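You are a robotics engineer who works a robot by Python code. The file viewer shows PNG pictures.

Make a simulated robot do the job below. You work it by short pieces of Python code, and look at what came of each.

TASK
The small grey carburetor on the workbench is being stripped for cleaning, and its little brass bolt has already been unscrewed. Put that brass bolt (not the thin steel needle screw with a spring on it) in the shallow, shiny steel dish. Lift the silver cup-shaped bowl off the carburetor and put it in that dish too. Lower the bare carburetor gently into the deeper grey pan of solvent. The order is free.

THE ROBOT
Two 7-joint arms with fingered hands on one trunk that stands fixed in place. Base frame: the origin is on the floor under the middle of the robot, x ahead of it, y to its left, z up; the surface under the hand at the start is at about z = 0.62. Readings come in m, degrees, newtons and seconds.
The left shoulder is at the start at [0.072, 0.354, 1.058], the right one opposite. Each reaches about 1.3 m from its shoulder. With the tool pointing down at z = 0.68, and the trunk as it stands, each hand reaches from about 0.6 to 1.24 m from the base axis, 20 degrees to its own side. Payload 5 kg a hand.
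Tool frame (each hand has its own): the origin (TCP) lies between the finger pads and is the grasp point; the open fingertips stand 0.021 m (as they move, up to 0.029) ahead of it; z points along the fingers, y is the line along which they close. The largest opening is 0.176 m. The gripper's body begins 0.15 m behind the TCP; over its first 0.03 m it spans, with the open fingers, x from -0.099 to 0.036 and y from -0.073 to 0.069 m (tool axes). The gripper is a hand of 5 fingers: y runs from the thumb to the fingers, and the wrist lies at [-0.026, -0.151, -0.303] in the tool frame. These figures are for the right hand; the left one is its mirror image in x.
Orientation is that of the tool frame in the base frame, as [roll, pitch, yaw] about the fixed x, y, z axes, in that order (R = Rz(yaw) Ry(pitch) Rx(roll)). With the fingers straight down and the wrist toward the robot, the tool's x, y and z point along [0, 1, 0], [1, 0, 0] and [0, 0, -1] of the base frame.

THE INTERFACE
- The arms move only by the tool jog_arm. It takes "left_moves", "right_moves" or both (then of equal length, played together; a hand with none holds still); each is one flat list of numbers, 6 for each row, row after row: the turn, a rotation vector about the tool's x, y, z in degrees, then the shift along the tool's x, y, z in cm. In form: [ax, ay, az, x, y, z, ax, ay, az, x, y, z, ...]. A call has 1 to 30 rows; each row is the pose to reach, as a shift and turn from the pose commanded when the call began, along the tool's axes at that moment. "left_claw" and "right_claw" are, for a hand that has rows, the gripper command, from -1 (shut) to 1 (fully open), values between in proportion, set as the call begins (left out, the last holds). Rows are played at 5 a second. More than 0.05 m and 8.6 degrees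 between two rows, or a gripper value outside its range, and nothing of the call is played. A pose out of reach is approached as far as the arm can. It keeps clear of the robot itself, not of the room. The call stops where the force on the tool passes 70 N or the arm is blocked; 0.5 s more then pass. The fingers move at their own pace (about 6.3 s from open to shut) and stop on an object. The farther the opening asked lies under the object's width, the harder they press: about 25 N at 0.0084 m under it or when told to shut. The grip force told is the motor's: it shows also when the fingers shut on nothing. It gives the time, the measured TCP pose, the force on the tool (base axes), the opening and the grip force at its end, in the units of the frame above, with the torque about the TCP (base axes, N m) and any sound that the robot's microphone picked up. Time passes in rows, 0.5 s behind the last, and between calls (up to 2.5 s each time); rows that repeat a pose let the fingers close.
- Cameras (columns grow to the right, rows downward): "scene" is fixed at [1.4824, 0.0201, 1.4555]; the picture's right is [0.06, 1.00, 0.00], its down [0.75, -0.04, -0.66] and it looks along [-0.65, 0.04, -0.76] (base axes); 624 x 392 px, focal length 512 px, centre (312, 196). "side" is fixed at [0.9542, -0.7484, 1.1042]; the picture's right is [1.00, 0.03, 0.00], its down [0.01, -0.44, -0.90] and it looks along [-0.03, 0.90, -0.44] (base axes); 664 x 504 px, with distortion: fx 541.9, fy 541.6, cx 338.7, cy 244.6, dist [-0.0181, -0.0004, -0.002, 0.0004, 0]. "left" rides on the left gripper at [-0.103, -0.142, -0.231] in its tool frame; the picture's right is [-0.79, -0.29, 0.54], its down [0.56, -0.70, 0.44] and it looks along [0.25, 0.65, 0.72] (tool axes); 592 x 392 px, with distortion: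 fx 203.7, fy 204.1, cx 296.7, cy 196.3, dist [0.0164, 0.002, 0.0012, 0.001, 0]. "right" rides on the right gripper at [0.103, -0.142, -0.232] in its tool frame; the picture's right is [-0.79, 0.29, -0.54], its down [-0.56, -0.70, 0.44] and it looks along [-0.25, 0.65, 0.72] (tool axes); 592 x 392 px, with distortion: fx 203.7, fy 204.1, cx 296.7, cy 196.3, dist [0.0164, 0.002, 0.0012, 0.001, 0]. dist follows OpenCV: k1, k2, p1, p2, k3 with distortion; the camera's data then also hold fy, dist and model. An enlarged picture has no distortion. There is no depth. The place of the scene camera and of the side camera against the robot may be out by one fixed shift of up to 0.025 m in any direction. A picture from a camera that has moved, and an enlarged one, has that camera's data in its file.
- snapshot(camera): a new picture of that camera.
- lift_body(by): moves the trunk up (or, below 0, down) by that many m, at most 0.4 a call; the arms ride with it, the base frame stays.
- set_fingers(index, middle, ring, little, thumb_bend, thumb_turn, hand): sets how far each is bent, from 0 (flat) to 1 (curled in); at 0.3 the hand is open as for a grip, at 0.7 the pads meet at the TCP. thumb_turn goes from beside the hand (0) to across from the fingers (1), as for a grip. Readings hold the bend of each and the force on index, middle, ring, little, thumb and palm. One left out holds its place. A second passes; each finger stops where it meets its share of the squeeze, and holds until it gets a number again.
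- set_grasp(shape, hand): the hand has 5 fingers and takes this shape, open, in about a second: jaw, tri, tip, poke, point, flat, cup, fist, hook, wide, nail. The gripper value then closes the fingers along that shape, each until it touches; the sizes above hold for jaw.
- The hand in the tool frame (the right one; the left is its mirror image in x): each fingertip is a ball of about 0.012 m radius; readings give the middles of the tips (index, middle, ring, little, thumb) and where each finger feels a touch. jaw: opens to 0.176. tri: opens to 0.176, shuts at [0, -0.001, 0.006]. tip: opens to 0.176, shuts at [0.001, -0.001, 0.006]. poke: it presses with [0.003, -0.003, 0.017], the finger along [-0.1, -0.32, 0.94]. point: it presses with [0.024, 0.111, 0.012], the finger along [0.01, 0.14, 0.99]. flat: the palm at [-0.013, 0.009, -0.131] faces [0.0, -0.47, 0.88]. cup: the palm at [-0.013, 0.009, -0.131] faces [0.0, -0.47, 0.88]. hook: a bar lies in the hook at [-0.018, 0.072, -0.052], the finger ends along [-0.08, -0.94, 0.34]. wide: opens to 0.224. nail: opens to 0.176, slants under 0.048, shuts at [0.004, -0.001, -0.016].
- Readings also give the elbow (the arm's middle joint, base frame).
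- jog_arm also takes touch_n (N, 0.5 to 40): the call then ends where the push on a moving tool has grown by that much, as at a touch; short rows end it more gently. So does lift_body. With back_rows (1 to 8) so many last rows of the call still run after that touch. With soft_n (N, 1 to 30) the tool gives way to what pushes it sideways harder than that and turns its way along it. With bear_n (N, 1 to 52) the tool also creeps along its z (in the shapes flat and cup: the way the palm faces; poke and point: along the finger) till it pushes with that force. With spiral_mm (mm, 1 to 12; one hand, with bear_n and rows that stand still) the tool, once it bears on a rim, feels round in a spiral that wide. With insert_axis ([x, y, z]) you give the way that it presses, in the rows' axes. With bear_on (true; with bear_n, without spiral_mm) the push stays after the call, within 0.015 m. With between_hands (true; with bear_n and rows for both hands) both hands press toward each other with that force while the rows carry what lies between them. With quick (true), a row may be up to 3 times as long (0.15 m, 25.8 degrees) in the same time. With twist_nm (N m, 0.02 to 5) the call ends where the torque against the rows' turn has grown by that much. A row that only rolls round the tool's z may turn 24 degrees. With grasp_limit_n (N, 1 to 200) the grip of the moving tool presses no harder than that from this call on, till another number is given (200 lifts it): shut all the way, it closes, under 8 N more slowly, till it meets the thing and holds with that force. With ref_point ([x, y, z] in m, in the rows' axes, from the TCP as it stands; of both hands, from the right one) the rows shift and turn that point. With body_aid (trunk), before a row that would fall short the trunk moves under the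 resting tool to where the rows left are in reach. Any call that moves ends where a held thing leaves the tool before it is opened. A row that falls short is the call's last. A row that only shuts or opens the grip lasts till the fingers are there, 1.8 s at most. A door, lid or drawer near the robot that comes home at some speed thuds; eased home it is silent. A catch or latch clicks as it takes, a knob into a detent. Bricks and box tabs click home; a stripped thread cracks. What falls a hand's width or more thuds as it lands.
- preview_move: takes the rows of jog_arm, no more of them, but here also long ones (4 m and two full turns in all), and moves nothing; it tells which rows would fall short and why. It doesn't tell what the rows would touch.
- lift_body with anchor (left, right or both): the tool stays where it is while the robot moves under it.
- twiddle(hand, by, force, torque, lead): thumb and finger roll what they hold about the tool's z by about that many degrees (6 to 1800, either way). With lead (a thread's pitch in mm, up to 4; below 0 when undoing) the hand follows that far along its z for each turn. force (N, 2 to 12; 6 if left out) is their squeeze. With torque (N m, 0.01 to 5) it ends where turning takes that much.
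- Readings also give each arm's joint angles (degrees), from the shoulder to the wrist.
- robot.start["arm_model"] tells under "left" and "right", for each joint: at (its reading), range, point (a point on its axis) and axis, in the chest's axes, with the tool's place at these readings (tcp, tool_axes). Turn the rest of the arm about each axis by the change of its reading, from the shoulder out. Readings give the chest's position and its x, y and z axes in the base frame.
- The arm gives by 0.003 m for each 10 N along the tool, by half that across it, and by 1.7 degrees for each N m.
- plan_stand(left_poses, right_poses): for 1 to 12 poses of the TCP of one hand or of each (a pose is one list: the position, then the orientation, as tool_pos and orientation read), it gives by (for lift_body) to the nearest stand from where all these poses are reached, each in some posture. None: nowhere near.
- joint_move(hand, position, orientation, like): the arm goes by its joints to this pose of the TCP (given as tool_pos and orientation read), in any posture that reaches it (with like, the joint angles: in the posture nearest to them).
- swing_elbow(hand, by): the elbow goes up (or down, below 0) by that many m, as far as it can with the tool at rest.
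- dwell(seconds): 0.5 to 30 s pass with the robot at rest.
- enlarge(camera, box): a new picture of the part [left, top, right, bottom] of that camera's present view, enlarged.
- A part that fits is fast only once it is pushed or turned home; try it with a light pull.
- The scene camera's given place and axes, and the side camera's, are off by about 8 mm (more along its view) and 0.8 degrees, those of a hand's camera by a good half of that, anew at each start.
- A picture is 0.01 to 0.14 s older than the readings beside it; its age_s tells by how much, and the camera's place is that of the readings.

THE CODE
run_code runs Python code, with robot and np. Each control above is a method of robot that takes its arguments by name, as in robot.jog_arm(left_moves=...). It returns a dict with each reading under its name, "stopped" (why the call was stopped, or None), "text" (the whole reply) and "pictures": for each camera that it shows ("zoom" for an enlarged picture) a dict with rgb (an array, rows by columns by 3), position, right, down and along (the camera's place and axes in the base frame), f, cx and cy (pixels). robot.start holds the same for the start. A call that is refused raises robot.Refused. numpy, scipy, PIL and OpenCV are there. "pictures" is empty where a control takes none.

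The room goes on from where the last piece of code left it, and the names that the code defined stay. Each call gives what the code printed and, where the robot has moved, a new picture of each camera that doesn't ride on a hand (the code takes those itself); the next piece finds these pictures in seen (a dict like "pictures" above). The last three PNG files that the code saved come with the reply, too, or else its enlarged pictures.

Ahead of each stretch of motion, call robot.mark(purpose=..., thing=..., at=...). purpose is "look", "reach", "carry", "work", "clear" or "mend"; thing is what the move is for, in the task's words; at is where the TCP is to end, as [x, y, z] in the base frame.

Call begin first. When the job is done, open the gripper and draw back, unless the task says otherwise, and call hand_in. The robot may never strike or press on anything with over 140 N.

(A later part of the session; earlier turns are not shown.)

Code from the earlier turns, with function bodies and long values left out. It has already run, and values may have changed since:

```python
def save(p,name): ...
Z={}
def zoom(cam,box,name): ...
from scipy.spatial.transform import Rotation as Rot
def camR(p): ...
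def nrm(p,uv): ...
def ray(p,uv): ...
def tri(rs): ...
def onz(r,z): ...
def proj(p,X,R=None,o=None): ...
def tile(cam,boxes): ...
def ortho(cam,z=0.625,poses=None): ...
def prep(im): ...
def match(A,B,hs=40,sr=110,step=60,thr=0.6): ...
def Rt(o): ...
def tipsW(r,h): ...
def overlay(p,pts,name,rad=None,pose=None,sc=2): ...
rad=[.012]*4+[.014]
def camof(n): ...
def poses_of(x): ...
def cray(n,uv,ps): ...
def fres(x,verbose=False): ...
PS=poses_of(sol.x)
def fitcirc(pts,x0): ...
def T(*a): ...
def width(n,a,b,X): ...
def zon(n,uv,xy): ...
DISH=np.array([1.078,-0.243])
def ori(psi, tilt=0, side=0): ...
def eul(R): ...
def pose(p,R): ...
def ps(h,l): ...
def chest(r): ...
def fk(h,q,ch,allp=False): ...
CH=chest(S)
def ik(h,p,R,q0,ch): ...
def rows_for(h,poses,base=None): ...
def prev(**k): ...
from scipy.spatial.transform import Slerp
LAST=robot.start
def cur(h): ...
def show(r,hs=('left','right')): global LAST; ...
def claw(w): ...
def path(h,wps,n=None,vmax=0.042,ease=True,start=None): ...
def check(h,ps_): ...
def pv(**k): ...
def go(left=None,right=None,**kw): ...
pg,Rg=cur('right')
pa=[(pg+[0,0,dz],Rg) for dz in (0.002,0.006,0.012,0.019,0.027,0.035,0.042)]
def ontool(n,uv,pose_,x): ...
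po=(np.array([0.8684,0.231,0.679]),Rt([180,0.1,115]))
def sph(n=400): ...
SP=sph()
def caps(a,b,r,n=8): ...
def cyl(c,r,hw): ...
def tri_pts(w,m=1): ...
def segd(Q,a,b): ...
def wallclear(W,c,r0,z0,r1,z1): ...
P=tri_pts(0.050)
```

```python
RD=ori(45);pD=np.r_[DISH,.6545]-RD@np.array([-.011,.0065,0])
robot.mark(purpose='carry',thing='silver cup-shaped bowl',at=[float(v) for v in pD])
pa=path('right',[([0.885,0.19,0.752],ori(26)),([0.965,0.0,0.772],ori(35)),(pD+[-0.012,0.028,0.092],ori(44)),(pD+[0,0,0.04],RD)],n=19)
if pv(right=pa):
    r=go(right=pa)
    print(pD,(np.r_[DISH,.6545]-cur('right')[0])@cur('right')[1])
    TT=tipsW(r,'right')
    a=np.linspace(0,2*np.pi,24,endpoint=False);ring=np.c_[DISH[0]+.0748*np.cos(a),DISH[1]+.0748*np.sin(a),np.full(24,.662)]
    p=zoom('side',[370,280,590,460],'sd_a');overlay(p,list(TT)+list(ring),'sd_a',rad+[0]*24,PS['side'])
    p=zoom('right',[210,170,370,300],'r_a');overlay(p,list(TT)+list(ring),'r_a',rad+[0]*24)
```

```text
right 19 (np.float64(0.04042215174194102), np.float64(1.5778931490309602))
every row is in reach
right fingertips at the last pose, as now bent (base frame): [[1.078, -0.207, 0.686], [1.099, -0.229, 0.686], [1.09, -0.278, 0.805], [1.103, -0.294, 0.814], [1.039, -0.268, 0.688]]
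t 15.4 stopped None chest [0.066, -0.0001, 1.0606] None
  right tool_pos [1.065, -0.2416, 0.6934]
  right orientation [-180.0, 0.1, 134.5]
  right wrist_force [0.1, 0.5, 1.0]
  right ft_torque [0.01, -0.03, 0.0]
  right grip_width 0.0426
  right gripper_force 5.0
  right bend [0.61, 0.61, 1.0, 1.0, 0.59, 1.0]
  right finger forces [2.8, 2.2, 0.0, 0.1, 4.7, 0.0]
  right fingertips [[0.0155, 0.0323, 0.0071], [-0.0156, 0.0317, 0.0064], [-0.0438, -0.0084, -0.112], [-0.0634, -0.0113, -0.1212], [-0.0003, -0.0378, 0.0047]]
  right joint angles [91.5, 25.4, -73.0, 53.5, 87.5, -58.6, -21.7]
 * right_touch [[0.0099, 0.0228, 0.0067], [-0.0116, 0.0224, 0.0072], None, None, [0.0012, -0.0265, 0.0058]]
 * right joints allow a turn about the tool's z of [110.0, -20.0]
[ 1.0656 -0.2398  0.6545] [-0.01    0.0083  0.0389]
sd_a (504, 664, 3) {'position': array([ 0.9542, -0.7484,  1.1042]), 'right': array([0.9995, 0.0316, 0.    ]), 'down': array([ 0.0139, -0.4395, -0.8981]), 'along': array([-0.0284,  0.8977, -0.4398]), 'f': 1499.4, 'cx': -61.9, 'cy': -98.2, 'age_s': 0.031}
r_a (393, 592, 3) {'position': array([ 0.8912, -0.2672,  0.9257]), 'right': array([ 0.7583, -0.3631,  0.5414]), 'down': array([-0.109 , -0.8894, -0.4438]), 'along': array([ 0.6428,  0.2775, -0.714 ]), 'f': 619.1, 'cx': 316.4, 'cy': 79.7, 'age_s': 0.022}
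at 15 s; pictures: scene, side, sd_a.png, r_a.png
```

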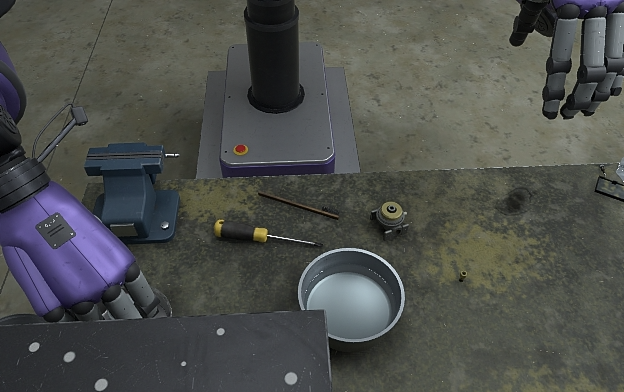

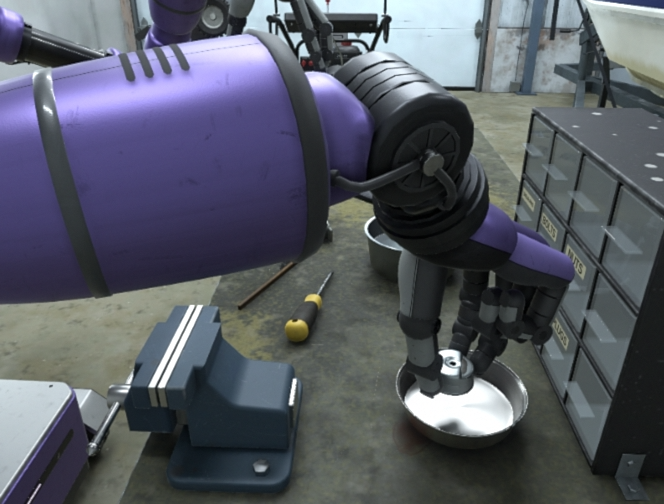

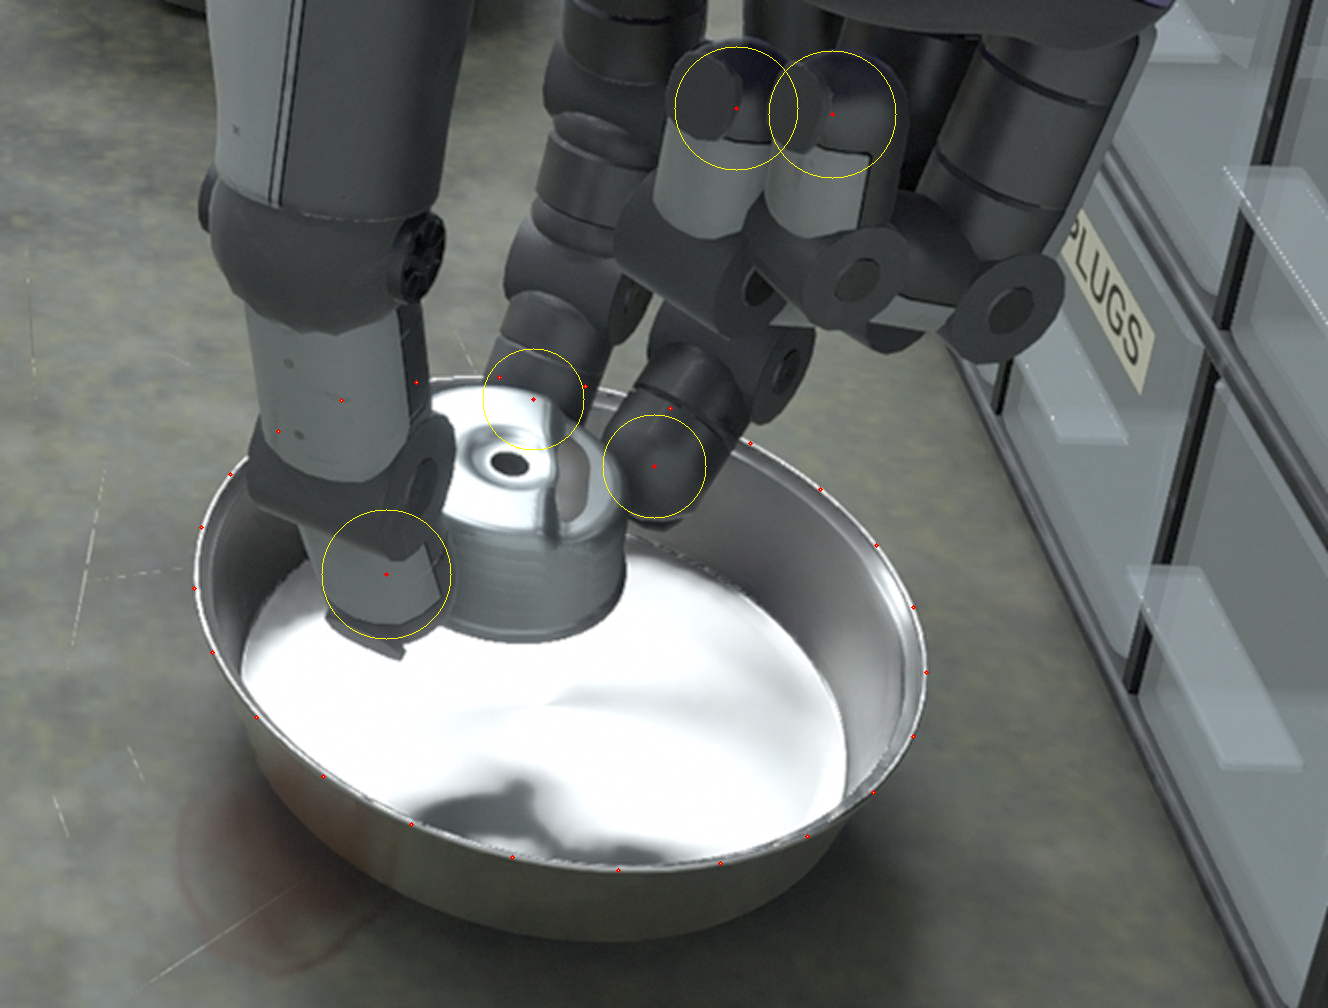

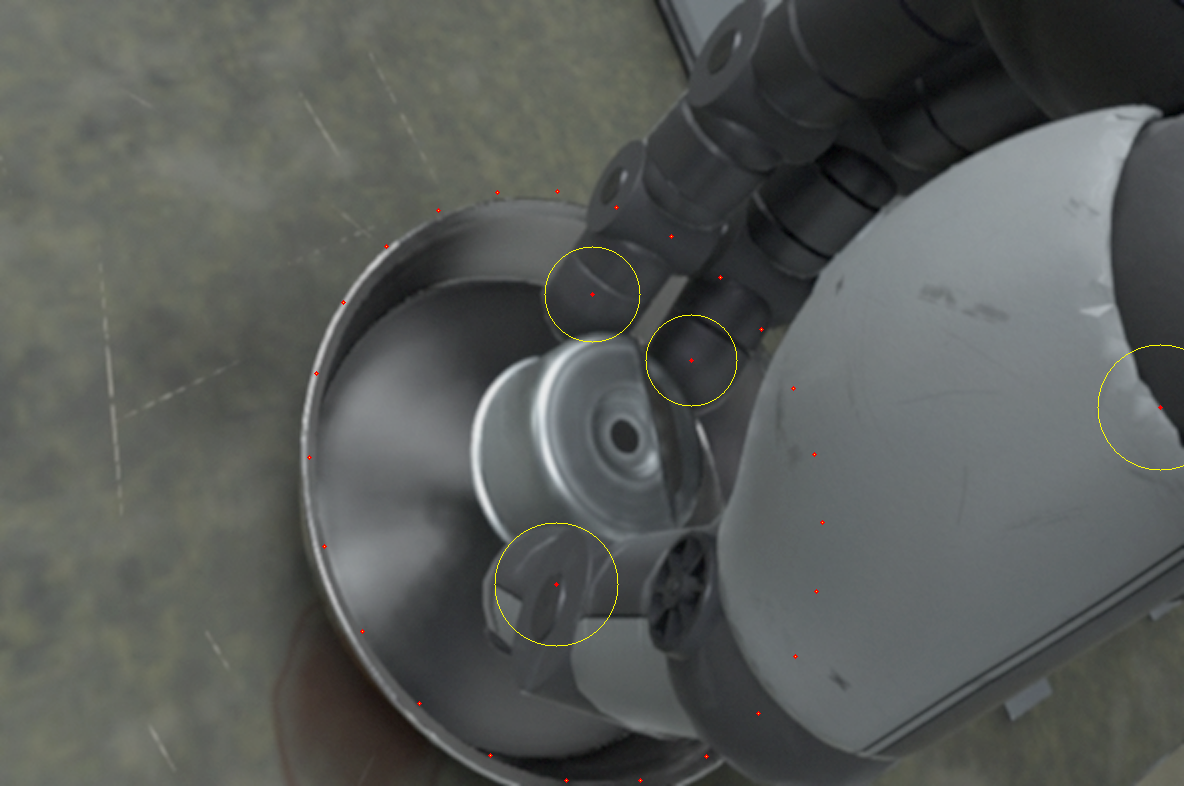

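```python
pa=[(np.r_[pD[:2],z],RD) for z in (0.6885,0.6836,0.6787,0.6738,0.669,0.6645,0.6608,0.658,0.6562,0.655,0.654)]
r=go(right=pa,touch_n=2.0)
print(pD,(np.r_[DISH,.6545]-cur('right')[0])@cur('right')[1])
p=zoom('side',[380,335,545,460],'sd_a')
p=zoom('right',[210,170,370,300],'r_a')
p=zoom('left',[490,0,592,60],'l_a')
```

```text
t 18.3 stopped stopped in row 11 (right hand): the force on the tool changed by as much as was asked; the commanded pose now lies on the row's line, as far along as the tool got chest [0.0661, -0.0, 1.0605] None
  right tool_pos [1.0661, -0.2381, 0.6559]
  right orientation [-179.9, -0.2, 135.6]
  right wrist_force [1.5, 0.0, 2.0]
  right ft_torque [-0.05, 0.01, 0.01]
  right grip_width 0.0424
  right gripper_force 5.8
  right bend [0.61, 0.61, 1.0, 1.0, 0.59, 1.0]
  right finger forces [2.9, 2.9, 0.0, 0.1, 5.2, 0.1]
  right fingertips [[0.0155, 0.0323, 0.0071], [-0.0139, 0.0308, 0.0075], [-0.0438, -0.0084, -0.112], [-0.0634, -0.0113, -0.1212], [0.0014, -0.0382, 0.0056]]
  right joint angles [89.1, 24.0, -72.0, 50.8, 87.6, -57.4, -25.1]
 * right_touch [[0.0095, 0.0215, 0.0063], [-0.0124, 0.0208, 0.0069], None, None, [0.0023, -0.0269, 0.0047]]
 * right joints allow a turn about the tool's z of [110.0, -20.0]
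 * stopped in row 11 (right hand) the force on the tool changed by as much as was asked; the commanded pose now lies on the row's line, as far along as the tool got
[ 1.0656 -0.2398  0.6545] [-0.0119  0.0048  0.0013]
sd_a (504, 664, 3) {'position': array([ 0.9542, -0.7484,  1.1042]), 'right': array([0.9995, 0.0316, 0.    ]), 'down': array([ 0.0139, -0.4395, -0.8981]), 'along': array([-0.0284,  0.8977, -0.4398]), 'f': 2157.6, 'cx': -163.8, 'cy': -361.0, 'age_s': 0.024}
r_a (393, 592, 3) {'position': array([ 0.8942, -0.268 ,  0.8873]), 'right': array([ 0.7684, -0.3479,  0.5372]), 'down': array([-0.0936, -0.8915, -0.4433]), 'along': array([ 0.6331,  0.2903, -0.7176]), 'f': 619.1, 'cx': 316.4, 'cy': 79.7, 'age_s': 0.047}
l_a (393, 592, 3) {'position': array([0.6308, 0.3634, 1.1472]), 'right': array([-0.2886, -0.7899, -0.5411]), 'down': array([-0.7031,  0.5585, -0.4402]), 'along': array([ 0.65  ,  0.2533, -0.7165]), 'f': 1281.2, 'cx': -1174.5, 'cy': 1202.8, 'age_s': 0.016}
at 18 s; pictures: scene, side, sd_a.png, r_a.png, l_a.png
```

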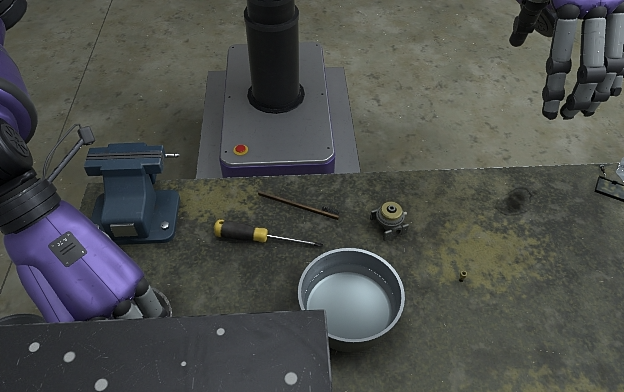

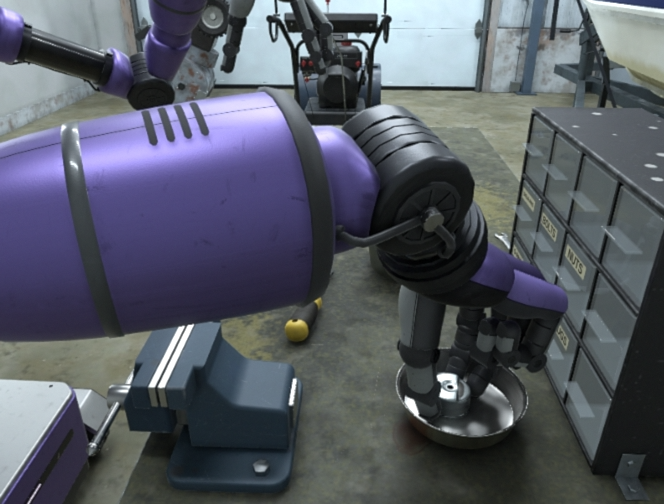

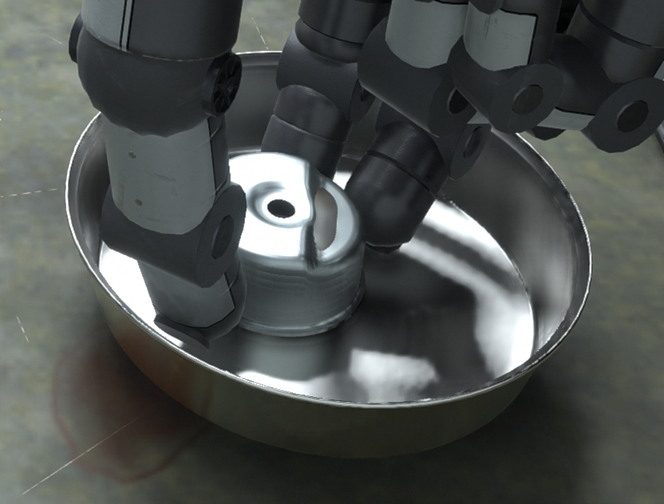

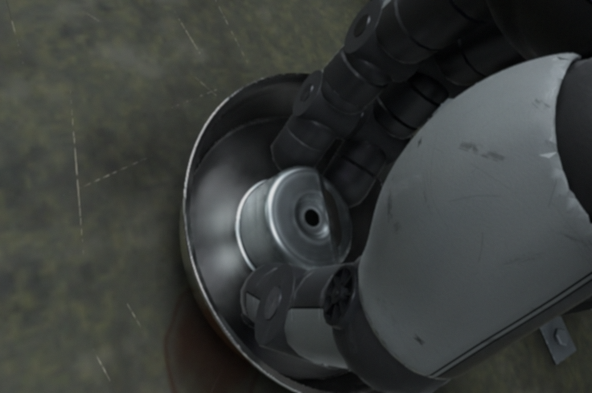

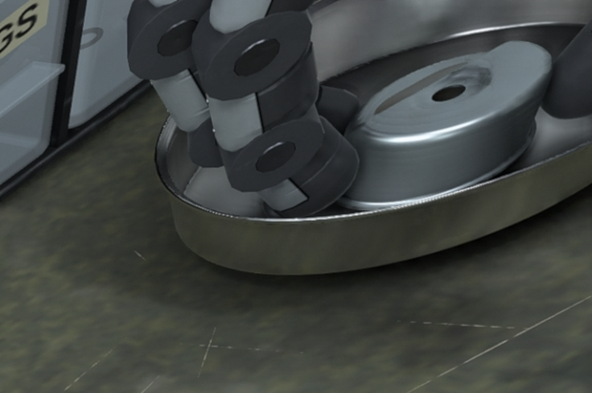

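```python
print('wall',onz(cray('r_0',(386.5,270),PS),0),onz(cray('r_0',(386.5,385),PS),0))
RPARK=np.array([0.76,-0.53,0.84])
robot.mark(purpose='clear',thing='silver cup-shaped bowl',at=[float(v) for v in RPARK])
r=robot.jog_arm(right_moves=[0,0,0,0,-0.1,0],right_claw=claw(0.052));show(r,['right'])
p=zoom('side',[380,335,545,460],'sd_a')
p=zoom('right',[230,190,360,280],'r_a')
p=zoom('left',[490,0,592,60],'l_a')
```

```text
wall [ 1.7272 -1.5626  0.    ] [ 0.951  -1.5529  0.    ]
t 18.9 stopped None chest [0.0661, -0.0, 1.0605] None
  right tool_pos [1.0655, -0.2396, 0.6554]
  right orientation [-179.9, -0.2, 135.6]
  right wrist_force [0.0, 1.1, 1.5]
  right ft_torque [0.02, 0.02, -0.02]
  right grip_width 0.0449
  right gripper_force 0.1
  right bend [0.6, 0.61, 1.0, 1.0, 0.59, 1.0]
  right finger forces [1.2, 0.0, 0.0, 0.1, 1.5, 0.0]
  right fingertips [[0.0145, 0.0324, 0.0078], [-0.0148, 0.0327, 0.0068], [-0.0438, -0.0084, -0.112], [-0.0634, -0.0113, -0.1212], [0.0005, -0.0403, 0.0049]]
  right joint angles [89.1, 24.1, -72.0, 50.9, 87.6, -57.5, -25.1]
 * right_touch [[0.014, 0.0317, 0.0187], None, None, None, [0.0057, -0.0421, 0.0194]]
 * right joints allow a turn about the tool's z of [110.0, -20.0]
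sd_a (504, 664, 3) {'position': array([ 0.9542, -0.7484,  1.1042]), 'right': array([0.9995, 0.0316, 0.    ]), 'down': array([ 0.0139, -0.4395, -0.8981]), 'along': array([-0.0284,  0.8977, -0.4398]), 'f': 2157.6, 'cx': -163.8, 'cy': -361.0, 'age_s': 0.02}
r_a (393, 592, 3) {'position': array([ 0.8945, -0.2682,  0.8867]), 'right': array([ 0.7688, -0.3485,  0.5363]), 'down': array([-0.0954, -0.8916, -0.4427]), 'along': array([ 0.6324,  0.2891, -0.7186]), 'f': 893.4, 'cx': 303.6, 'cy': 27.6, 'age_s': 0.044}
l_a (393, 592, 3) {'position': array([0.6307, 0.3634, 1.1473]), 'right': array([-0.2885, -0.79  , -0.5411]), 'down': array([-0.7031,  0.5584, -0.4403]), 'along': array([ 0.6501,  0.2534, -0.7164]), 'f': 1281.2, 'cx': -1174.5, 'cy': 1202.8, 'age_s': 0.046}
at 19 s; pictures: scene, side, sd_a.png, r_a.png, l_a.png
```

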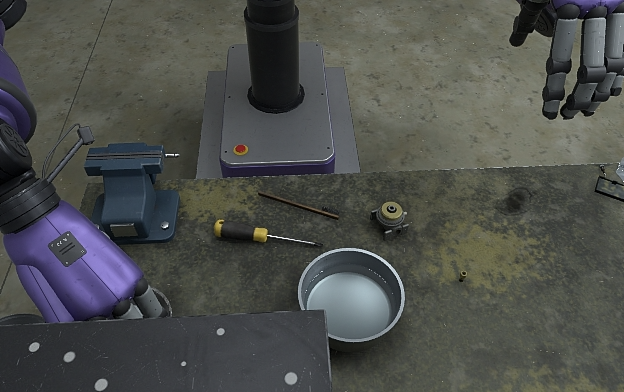

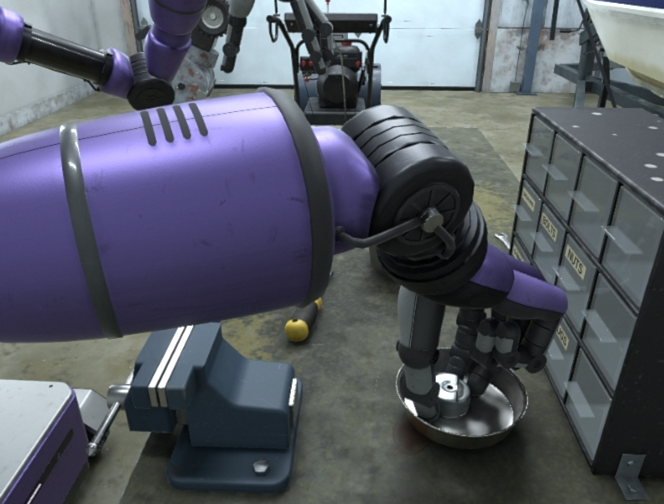

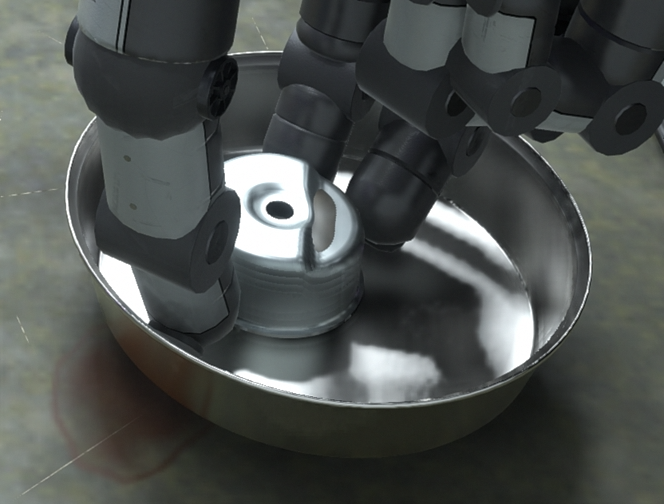

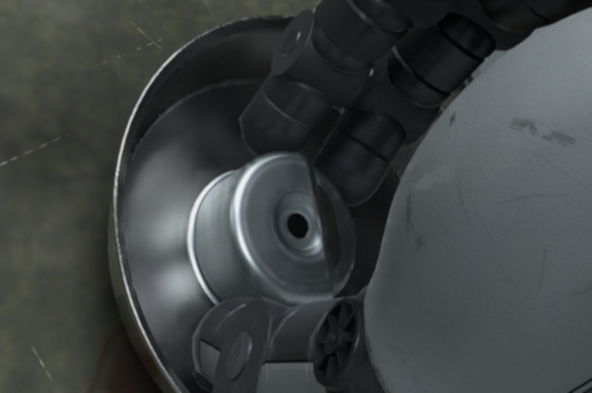

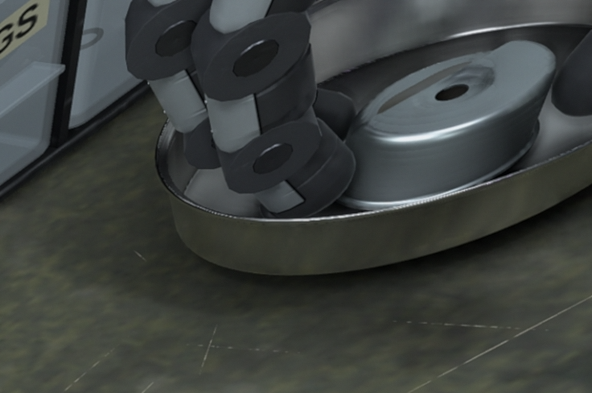

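```python
pg,Rg=cur('right')
up=[(pg+[0,0,dz],Rg) for dz in (0.002,0.005,0.012,0.024,0.042)]
rest=path('right',[(pg+[-0.02,-0.015,0.10],ori(43)),([0.95,-0.38,0.825],ori(25)),(RPARK,ori(0))],n=15,start=up[-1],ease=False)
# ease the end only
rest=path('right',[(pg+[-0.02,-0.015,0.10],ori(43)),([0.95,-0.38,0.825],ori(25)),(RPARK,ori(0))],n=200,start=up[-1],ease=False)
v=np.array([.6,.8,1,1,1,1,1,1,1,1,1,.85,.65,.4,.18]);idx=(np.cumsum(v)/v.sum()*200).round().astype(int)-1
pa=up+[rest[i] for i in idx]
if pv(right=pa):
    r=go(right=pa)
    zoom('side',[380,335,545,460],'sd_a')
    zoom('left',[490,0,592,60],'l_a')
    zoom('side',[275,190,355,250],'sd_carb2')
```

```text
right 20 (np.float64(0.044641051459390686), np.float64(4.244446215124723))
every row is in reach
right fingertips at the last pose, as now bent (base frame): [[0.793, -0.515, 0.833], [0.793, -0.545, 0.833], [0.75, -0.574, 0.952], [0.748, -0.594, 0.961], [0.718, -0.529, 0.835]]
t 23.4 stopped None chest [0.0661, -0.0, 1.0604] None
  right tool_pos [0.7574, -0.5276, 0.8388]
  right orientation [179.8, -0.2, 89.7]
  right wrist_force [-0.6, 0.8, -1.1]
  right ft_torque [0.0, 0.07, -0.02]
  right grip_width 0.0511
  right gripper_force 0.0
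  right bend [0.58, 0.58, 0.95, 0.96, 0.58, 1.0]
  right finger forces [0.0, 0.0, 0.1, 0.1, 0.0, 0.0]
  right fingertips [[0.0153, 0.038, 0.0072], [-0.0155, 0.0376, 0.0076], [-0.0435, -0.0124, -0.0972], [-0.0636, -0.0142, -0.1074], [0.0005, -0.0403, 0.0049]]
  right joint angles [96.3, 75.6, -72.2, 117.3, 69.0, -73.2, 43.5]
 * right joints allow a turn about the tool's z of [140.0, -190.0]
sd_a (504, 664, 3) {'position': array([ 0.9542, -0.7484,  1.1042]), 'right': array([0.9995, 0.0316, 0.    ]), 'down': array([ 0.0139, -0.4395, -0.8981]), 'along': array([-0.0284,  0.8977, -0.4398]), 'f': 2157.6, 'cx': -163.8, 'cy': -361.0, 'age_s': 0.04}
l_a (393, 592, 3) {'position': array([0.6309, 0.3635, 1.1471]), 'right': array([-0.2884, -0.7899, -0.5411]), 'down': array([-0.7033,  0.5584, -0.4401]), 'along': array([ 0.6499,  0.2536, -0.7165]), 'f': 1281.2, 'cx': -1174.5, 'cy': 1202.8, 'age_s': 0.032}
sd_carb2 (504, 664, 3) {'position': array([ 0.9542, -0.7484,  1.1042]), 'right': array([0.9995, 0.0316, 0.    ]), 'down': array([ 0.0139, -0.4395, -0.8981]), 'along': array([-0.0284,  0.8977, -0.4398]), 'f': 4494.6, 'cx': 528.7, 'cy': 455.9, 'age_s': 0.04}
at 23 s; pictures: scene, side, sd_a.png, l_a.png, sd_carb2.png
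```

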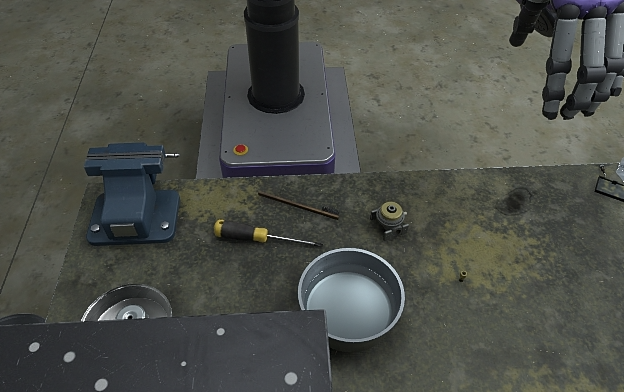

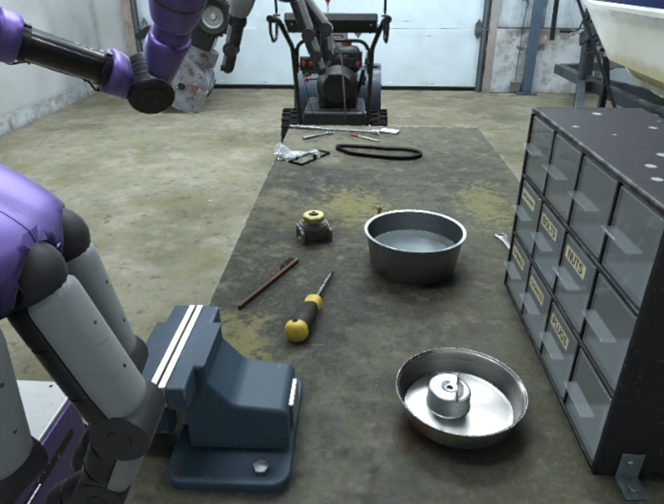

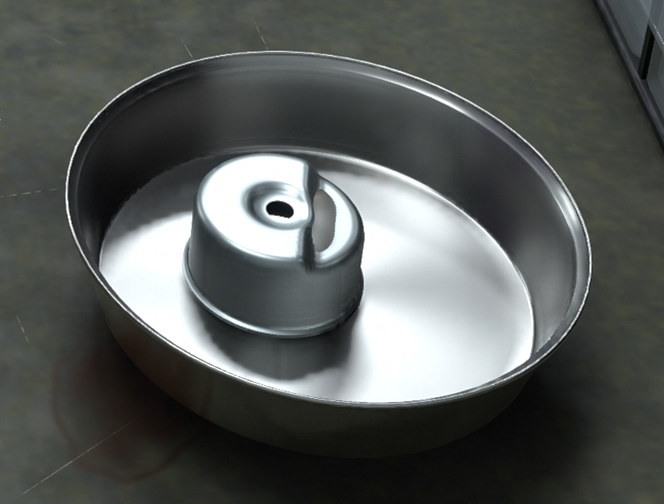

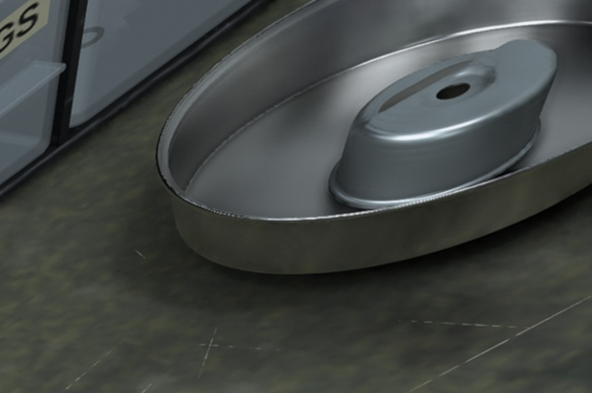

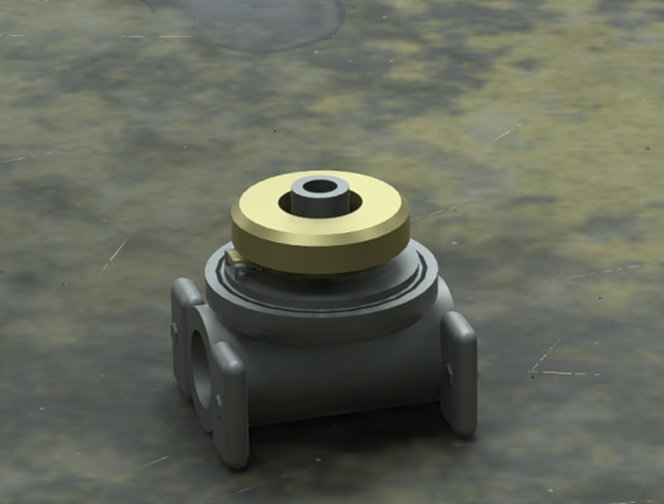

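```python
BW=T(('sd_a',(279.5,209)),('l_a',(453,91.5)));print('bowl hole',BW)
robot.mark(purpose='reach',thing='little brass bolt',at=[1.003,0.3457,0.648])
r=robot.set_grasp(shape='tip',hand='left');show(r,['left'])
zoom('scene',[355,185,435,245],'sc_carb2')
zoom('scene',[90,280,170,330],'sc_a')
zoom('left',[400,165,455,208],'l_carb2')
```

```text
bowl hole (array([ 1.0664, -0.2396,  0.6588]), [0.0, 0.0])
t 24.4 stopped None chest [0.0659, -0.0002, 1.0604] None
  left tool_pos [0.771, 0.4672, 0.9169]
  left orientation [-179.9, -0.2, 90.1]
  left wrist_force [-0.7, 0.6, 0.3]
  left ft_torque [0.02, -0.02, -0.05]
  left grip_width 0.168
  left gripper_force 0.0
  left bend [0.3, 0.91, 0.94, 0.93, 0.31, 0.97]
  left finger forces [0.0, 0.0, 0.1, 0.1, 0.0, 0.1]
  left fingertips [[-0.0014, 0.0998, 0.0053], [0.0164, -0.0059, -0.0772], [0.0434, -0.0112, -0.0926], [0.0638, -0.0161, -0.0989], [-0.0009, -0.1014, 0.003]]
  left joint angles [64.6, 38.9, -11.6, 115.4, 45.8, -116.3, 27.1]
sc_carb2 (392, 624, 3) {'position': array([1.4824, 0.0201, 1.4555]), 'right': array([0.0578, 0.9983, 0.    ]), 'down': array([ 0.7539, -0.0436, -0.6555]), 'along': array([-0.6544,  0.0379, -0.7552]), 'f': 3344.5, 'cx': -230.3, 'cy': 71.9, 'age_s': 0.02}
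sc_a (392, 624, 3) {'position': array([1.4824, 0.0201, 1.4555]), 'right': array([0.0578, 0.9983, 0.    ]), 'down': array([ 0.7539, -0.0436, -0.6555]), 'along': array([-0.6544,  0.0379, -0.7552]), 'f': 3992.9, 'cx': 1731.6, 'cy': -654.2, 'age_s': 0.031}
l_carb2 (393, 592, 3) {'position': array([0.6309, 0.3633, 1.1472]), 'right': array([-0.2885, -0.7899, -0.5412]), 'down': array([-0.7031,  0.5585, -0.4401]), 'along': array([ 0.65  ,  0.2535, -0.7165]), 'f': 1873.6, 'cx': -895.3, 'cy': 286.0, 'age_s': 0.022}
at 25 s; pictures: scene, side, sc_carb2.png, sc_a.png, l_carb2.png
```

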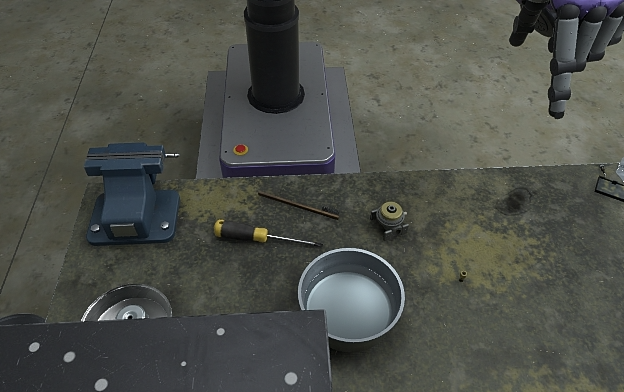

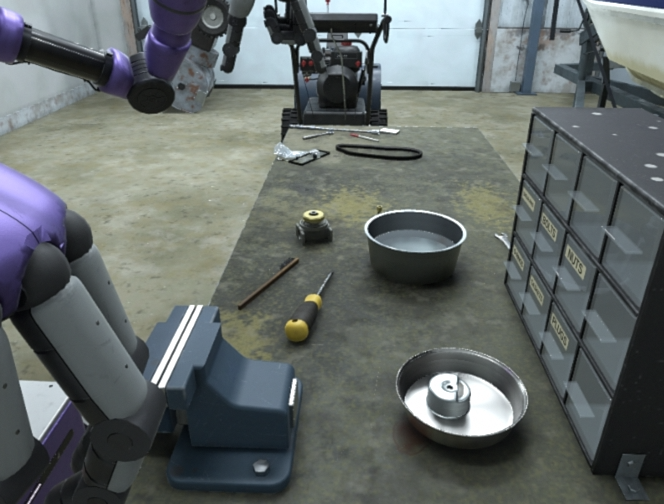

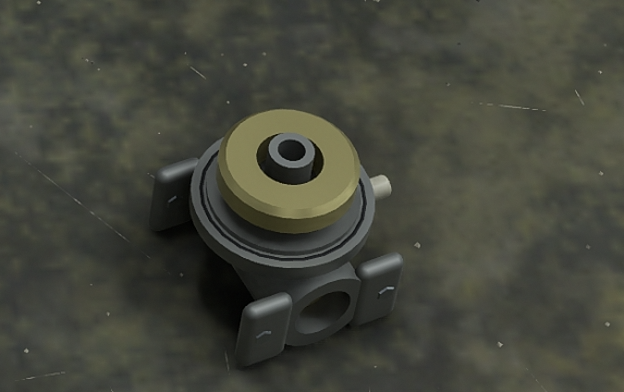

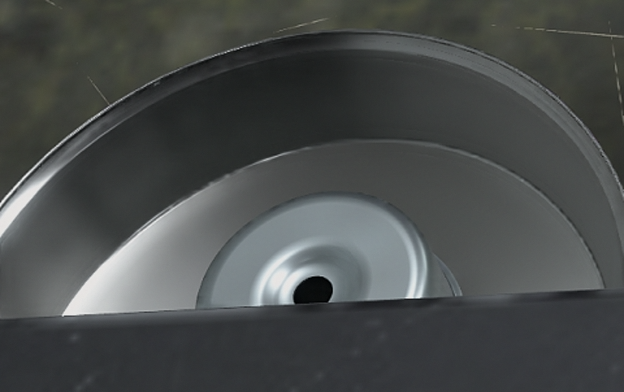

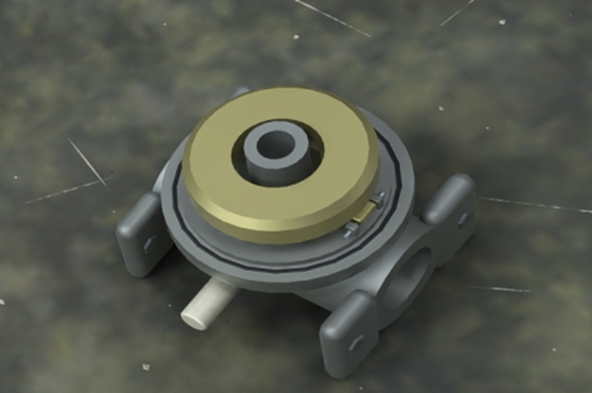

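```python
RBo=ori(-7,3);BOLT=np.array([1.003,0.3457,0.6412])
pBo=BOLT-RBo@np.array([-0.001,0,0.006])
pa=path('left',[([0.955,0.371,0.775],ori(-6,2.5)),(pBo+[-0.003,0.0015,0.06],RBo),(pBo+[0,0,0.032],RBo)],n=24)
if pv(left=pa):
    r=go(left=pa,left_claw=claw(0.026))
    TT=tipsW(r,'left');print(TT,pBo)
    for cam,box,n in [('side',[340,160,420,225],'sd_a'),('scene',[425,235,510,295],'sc_a')]:
        p=zoom(cam,box,n);overlay(p,list(TT)+[np.r_[BOLT[:2],.6453]],n,rad+[.005],PS[cam])
    p=zoom('left',[255,185,355,265],'l_a');overlay(p,list(TT)+[np.r_[BOLT[:2],.6453]],'l_a',rad+[.005])
```

```text
left 24 (np.float64(0.020169262825134253), np.float64(0.5013819286977991))
every row is in reach
left fingertips at the last pose, as now bent (base frame): [[1.102, 0.332, 0.681], [0.993, 0.363, 0.762], [0.99, 0.391, 0.776], [0.991, 0.412, 0.787], [0.902, 0.358, 0.671]]
t 32.9 stopped None chest [0.067, -0.0003, 1.0618] None
  left tool_pos [1.0022, 0.3466, 0.6804]
  left orientation [177.1, -0.2, 82.8]
  left wrist_force [-0.3, 0.0, 0.4]
  left ft_torque [0.01, -0.03, -0.01]
  left grip_width 0.0287
  left gripper_force 0.0
  left bend [0.65, 0.93, 0.95, 0.96, 0.64, 1.0]
  left finger forces [0.1, 0.0, 0.0, 0.0, 0.0, 0.0]
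  left fingertips [[-0.0101, 0.0235, 0.0065], [0.0232, -0.0056, -0.082], [0.0444, -0.0122, -0.0961], [0.0634, -0.0144, -0.1094], [0.0001, -0.0274, 0.0052]]
  left joint angles [64.8, 30.1, -36.4, 84.8, 36.2, -76.7, 21.9]
 * left joints allow a turn about the tool's z of [80.0, -110.0]
[[1.0245 0.3336 0.6751]
 [0.9954 0.3706 0.7621]
 [0.9908 0.3925 0.7759]
 [0.9903 0.4116 0.7892]
 [0.9753 0.3501 0.6738]] [1.0028 0.3467 0.6472]
sd_a (504, 664, 3) {'position': array([ 0.9542, -0.7484,  1.1042]), 'right': array([0.9995, 0.0316, 0.    ]), 'down': array([ 0.0139, -0.4395, -0.8981]), 'along': array([-0.0284,  0.8977, -0.4398]), 'f': 4203.7, 'cx': 11.6, 'cy': 656.2, 'age_s': 0.042}
sc_a (392, 624, 3) {'position': array([1.4824, 0.0201, 1.4555]), 'right': array([0.0578, 0.9983, 0.    ]), 'down': array([ 0.7539, -0.0436, -0.6555]), 'along': array([-0.6544,  0.0379, -0.7552]), 'f': 3344.5, 'cx': -703.9, 'cy': -254.8, 'age_s': 0.04}
l_a (393, 592, 3) {'position': array([0.8378, 0.2605, 0.9023]), 'right': array([-0.3557, -0.7493, -0.5586]), 'down': array([-0.6029,  0.6407, -0.4754]), 'along': array([ 0.7142,  0.1677, -0.6796]), 'f': 1003.3, 'cx': 255.4, 'cy': 55.7, 'age_s': 0.034}
at 33 s; pictures: scene, side, sd_a.png, sc_a.png, l_a.png
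```

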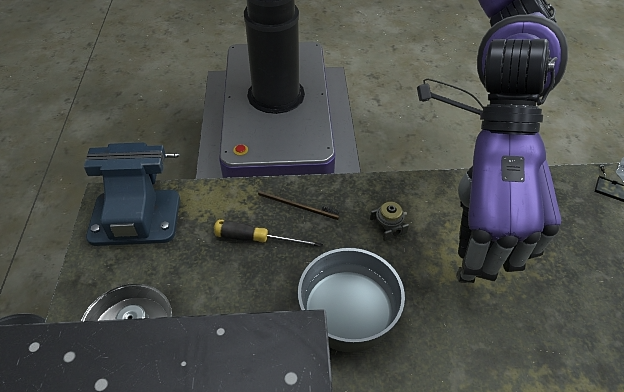

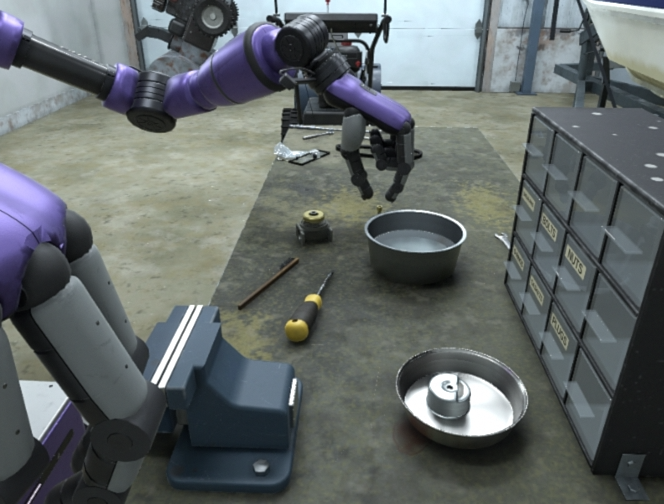

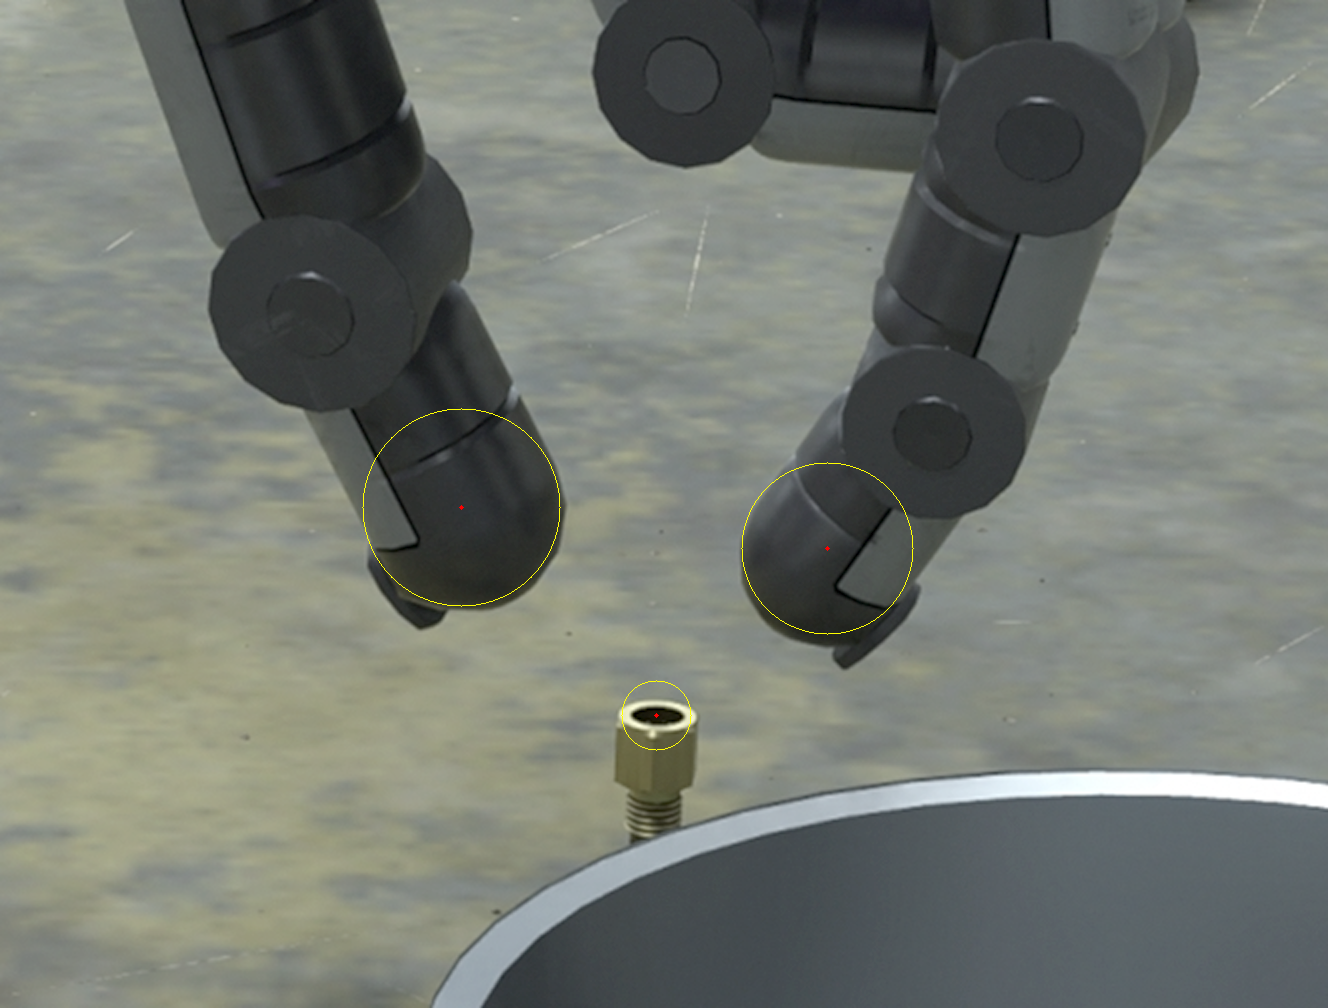

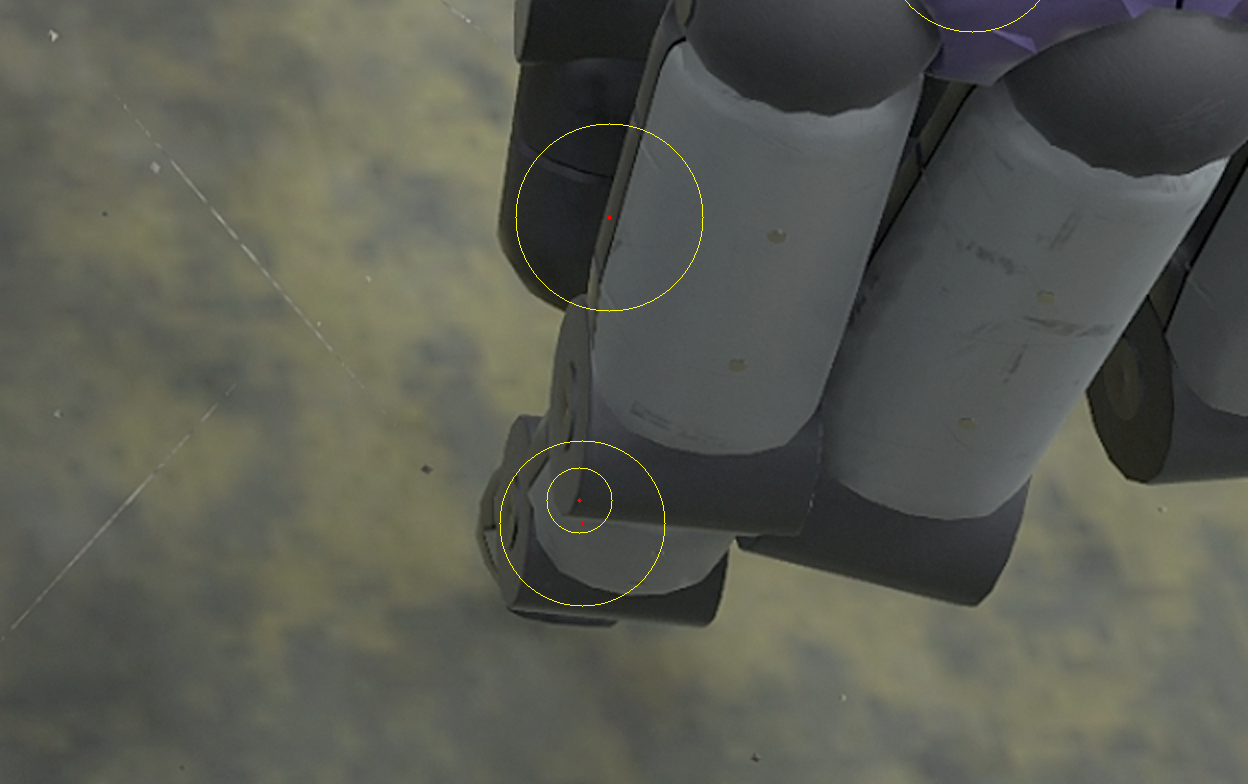

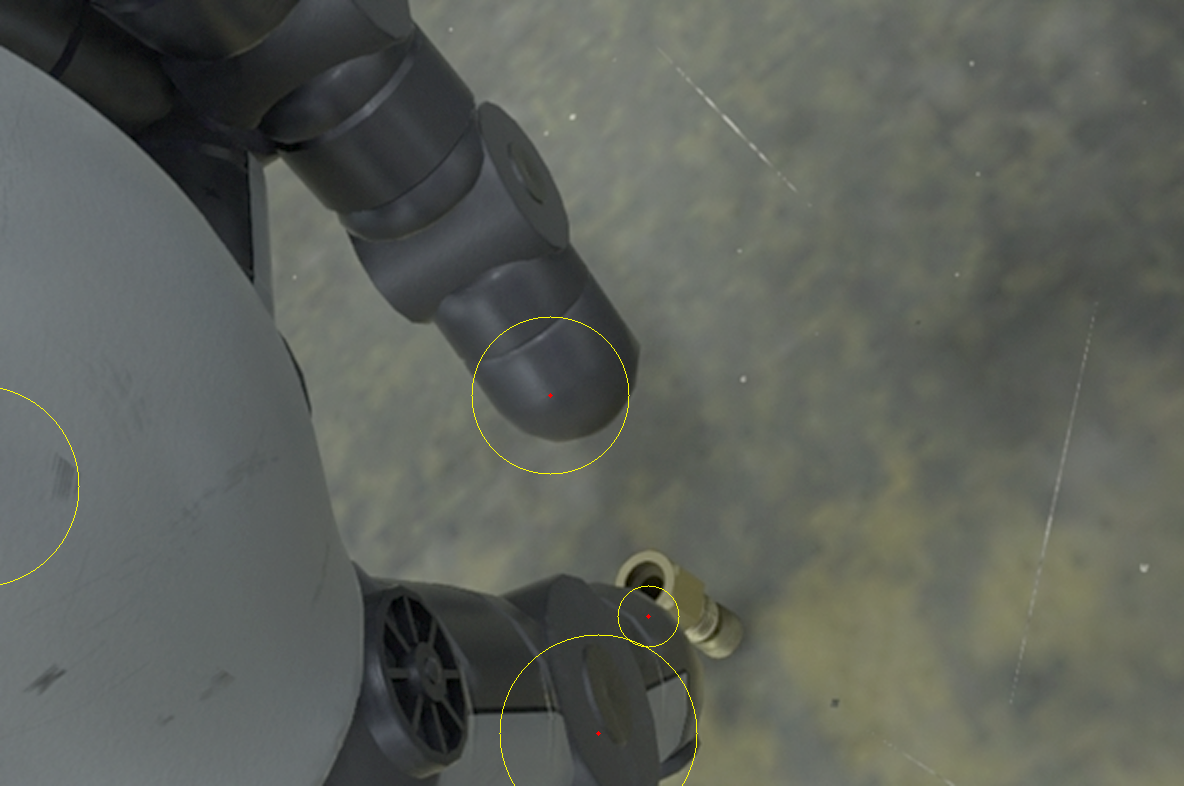

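```python
pose_hover=cur('left');Z['sd_tipshape']=Z['sd_a']
RBo=ori(8.5,3);BOLT=np.array([1.003,0.3457,0.641])
pBo=BOLT-RBo@np.array([-0.0054,-0.001,0.006])
p0,R0=cur('left');sl=Slerp([0,1],Rot.from_matrix([R0,RBo]))
pa=[(np.r_[p0[:2]+(pBo-p0)[:2]*a,p0[2]+(pBo-p0)[2]*b],sl(a).as_matrix()) for a,b in ((.15,.06),(.45,.2),(.75,.37),(.95,.55),(1,.72),(1,.86),(1,.96),(1,1))]
if pv(left=pa):
    r=go(left=pa,left_claw=claw(0.019))
    TT=tipsW(r,'left');print(TT,pBo,(BOLT-cur('left')[0])@cur('left')[1])
    for cam,box,n in [('side',[350,180,410,225],'sd_a')]:
        p=zoom(cam,box,n);overlay(p,list(TT)+[np.r_[BOLT[:2],.6453]],n,rad+[.005],PS[cam])
    p=zoom('left',[270,195,340,255],'l_a')
    p=zoom('scene',[435,255,495,300],'sc_a')
```

```text
left 8 (np.float64(0.0060739044894105735), np.float64(4.710422335293014))
every row is in reach
left fingertips at the last pose, as now bent (base frame): [[1.029, 0.343, 0.641], [0.989, 0.371, 0.728], [0.98, 0.391, 0.742], [0.974, 0.41, 0.754], [0.977, 0.346, 0.641]]
t 35.0 stopped None chest [0.0673, -0.0004, 1.0613] None
  left tool_pos [1.0026, 0.3494, 0.647]
  left orientation [177.1, 0.4, 98.5]
  left wrist_force [-0.3, -0.1, -0.2]
  left ft_torque [-0.02, 0.0, -0.03]
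  left grip_width 0.0238
  left gripper_force 0.0
  left bend [0.65, 0.93, 0.95, 0.96, 0.65, 1.0]
  left finger forces [0.0, 0.1, 0.1, 0.1, 0.3, 0.1]
  left fingertips [[-0.0109, 0.0234, 0.0071], [0.0247, -0.0066, -0.0835], [0.0436, -0.0128, -0.0965], [0.0638, -0.0143, -0.1081], [0.0001, -0.0239, 0.0052]]
  left joint angles [62.9, 27.7, -37.8, 85.2, 24.5, -80.8, 38.5]
 * left joints allow a turn about the tool's z of [100.0, -100.0]
[[1.0277 0.3421 0.6412]
 [0.9882 0.3728 0.7299]
 [0.9786 0.3906 0.7424]
 [0.9735 0.4103 0.7538]
 [0.9792 0.346  0.6406]] [1.0029 0.3511 0.647 ] [-0.0037 -0.0005  0.006 ]
sd_a (504, 664, 3) {'position': array([ 0.9542, -0.7484,  1.1042]), 'right': array([0.9995, 0.0316, 0.    ]), 'down': array([ 0.0139, -0.4395, -0.8981]), 'along': array([-0.0284,  0.8977, -0.4398]), 'f': 5990.7, 'cx': -124.5, 'cy': 717.4, 'age_s': 0.035}
l_a (393, 592, 3) {'position': array([0.8665, 0.2266, 0.8717]), 'right': array([-0.1402, -0.8249, -0.5476]), 'down': array([-0.7533,  0.4478, -0.4817]), 'along': array([ 0.6426,  0.3449, -0.6842]), 'f': 1338.3, 'cx': 241.7, 'cy': 8.3, 'age_s': 0.027}
sc_a (392, 624, 3) {'position': array([1.4824, 0.0201, 1.4555]), 'right': array([0.0578, 0.9983, 0.    ]), 'down': array([ 0.7539, -0.0436, -0.6555]), 'along': array([-0.6544,  0.0379, -0.7552]), 'f': 4459.3, 'cx': -1020.8, 'cy': -514.0, 'age_s': 0.033}
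at 35 s; pictures: scene, side, sd_a.png, l_a.png, sc_a.png
```

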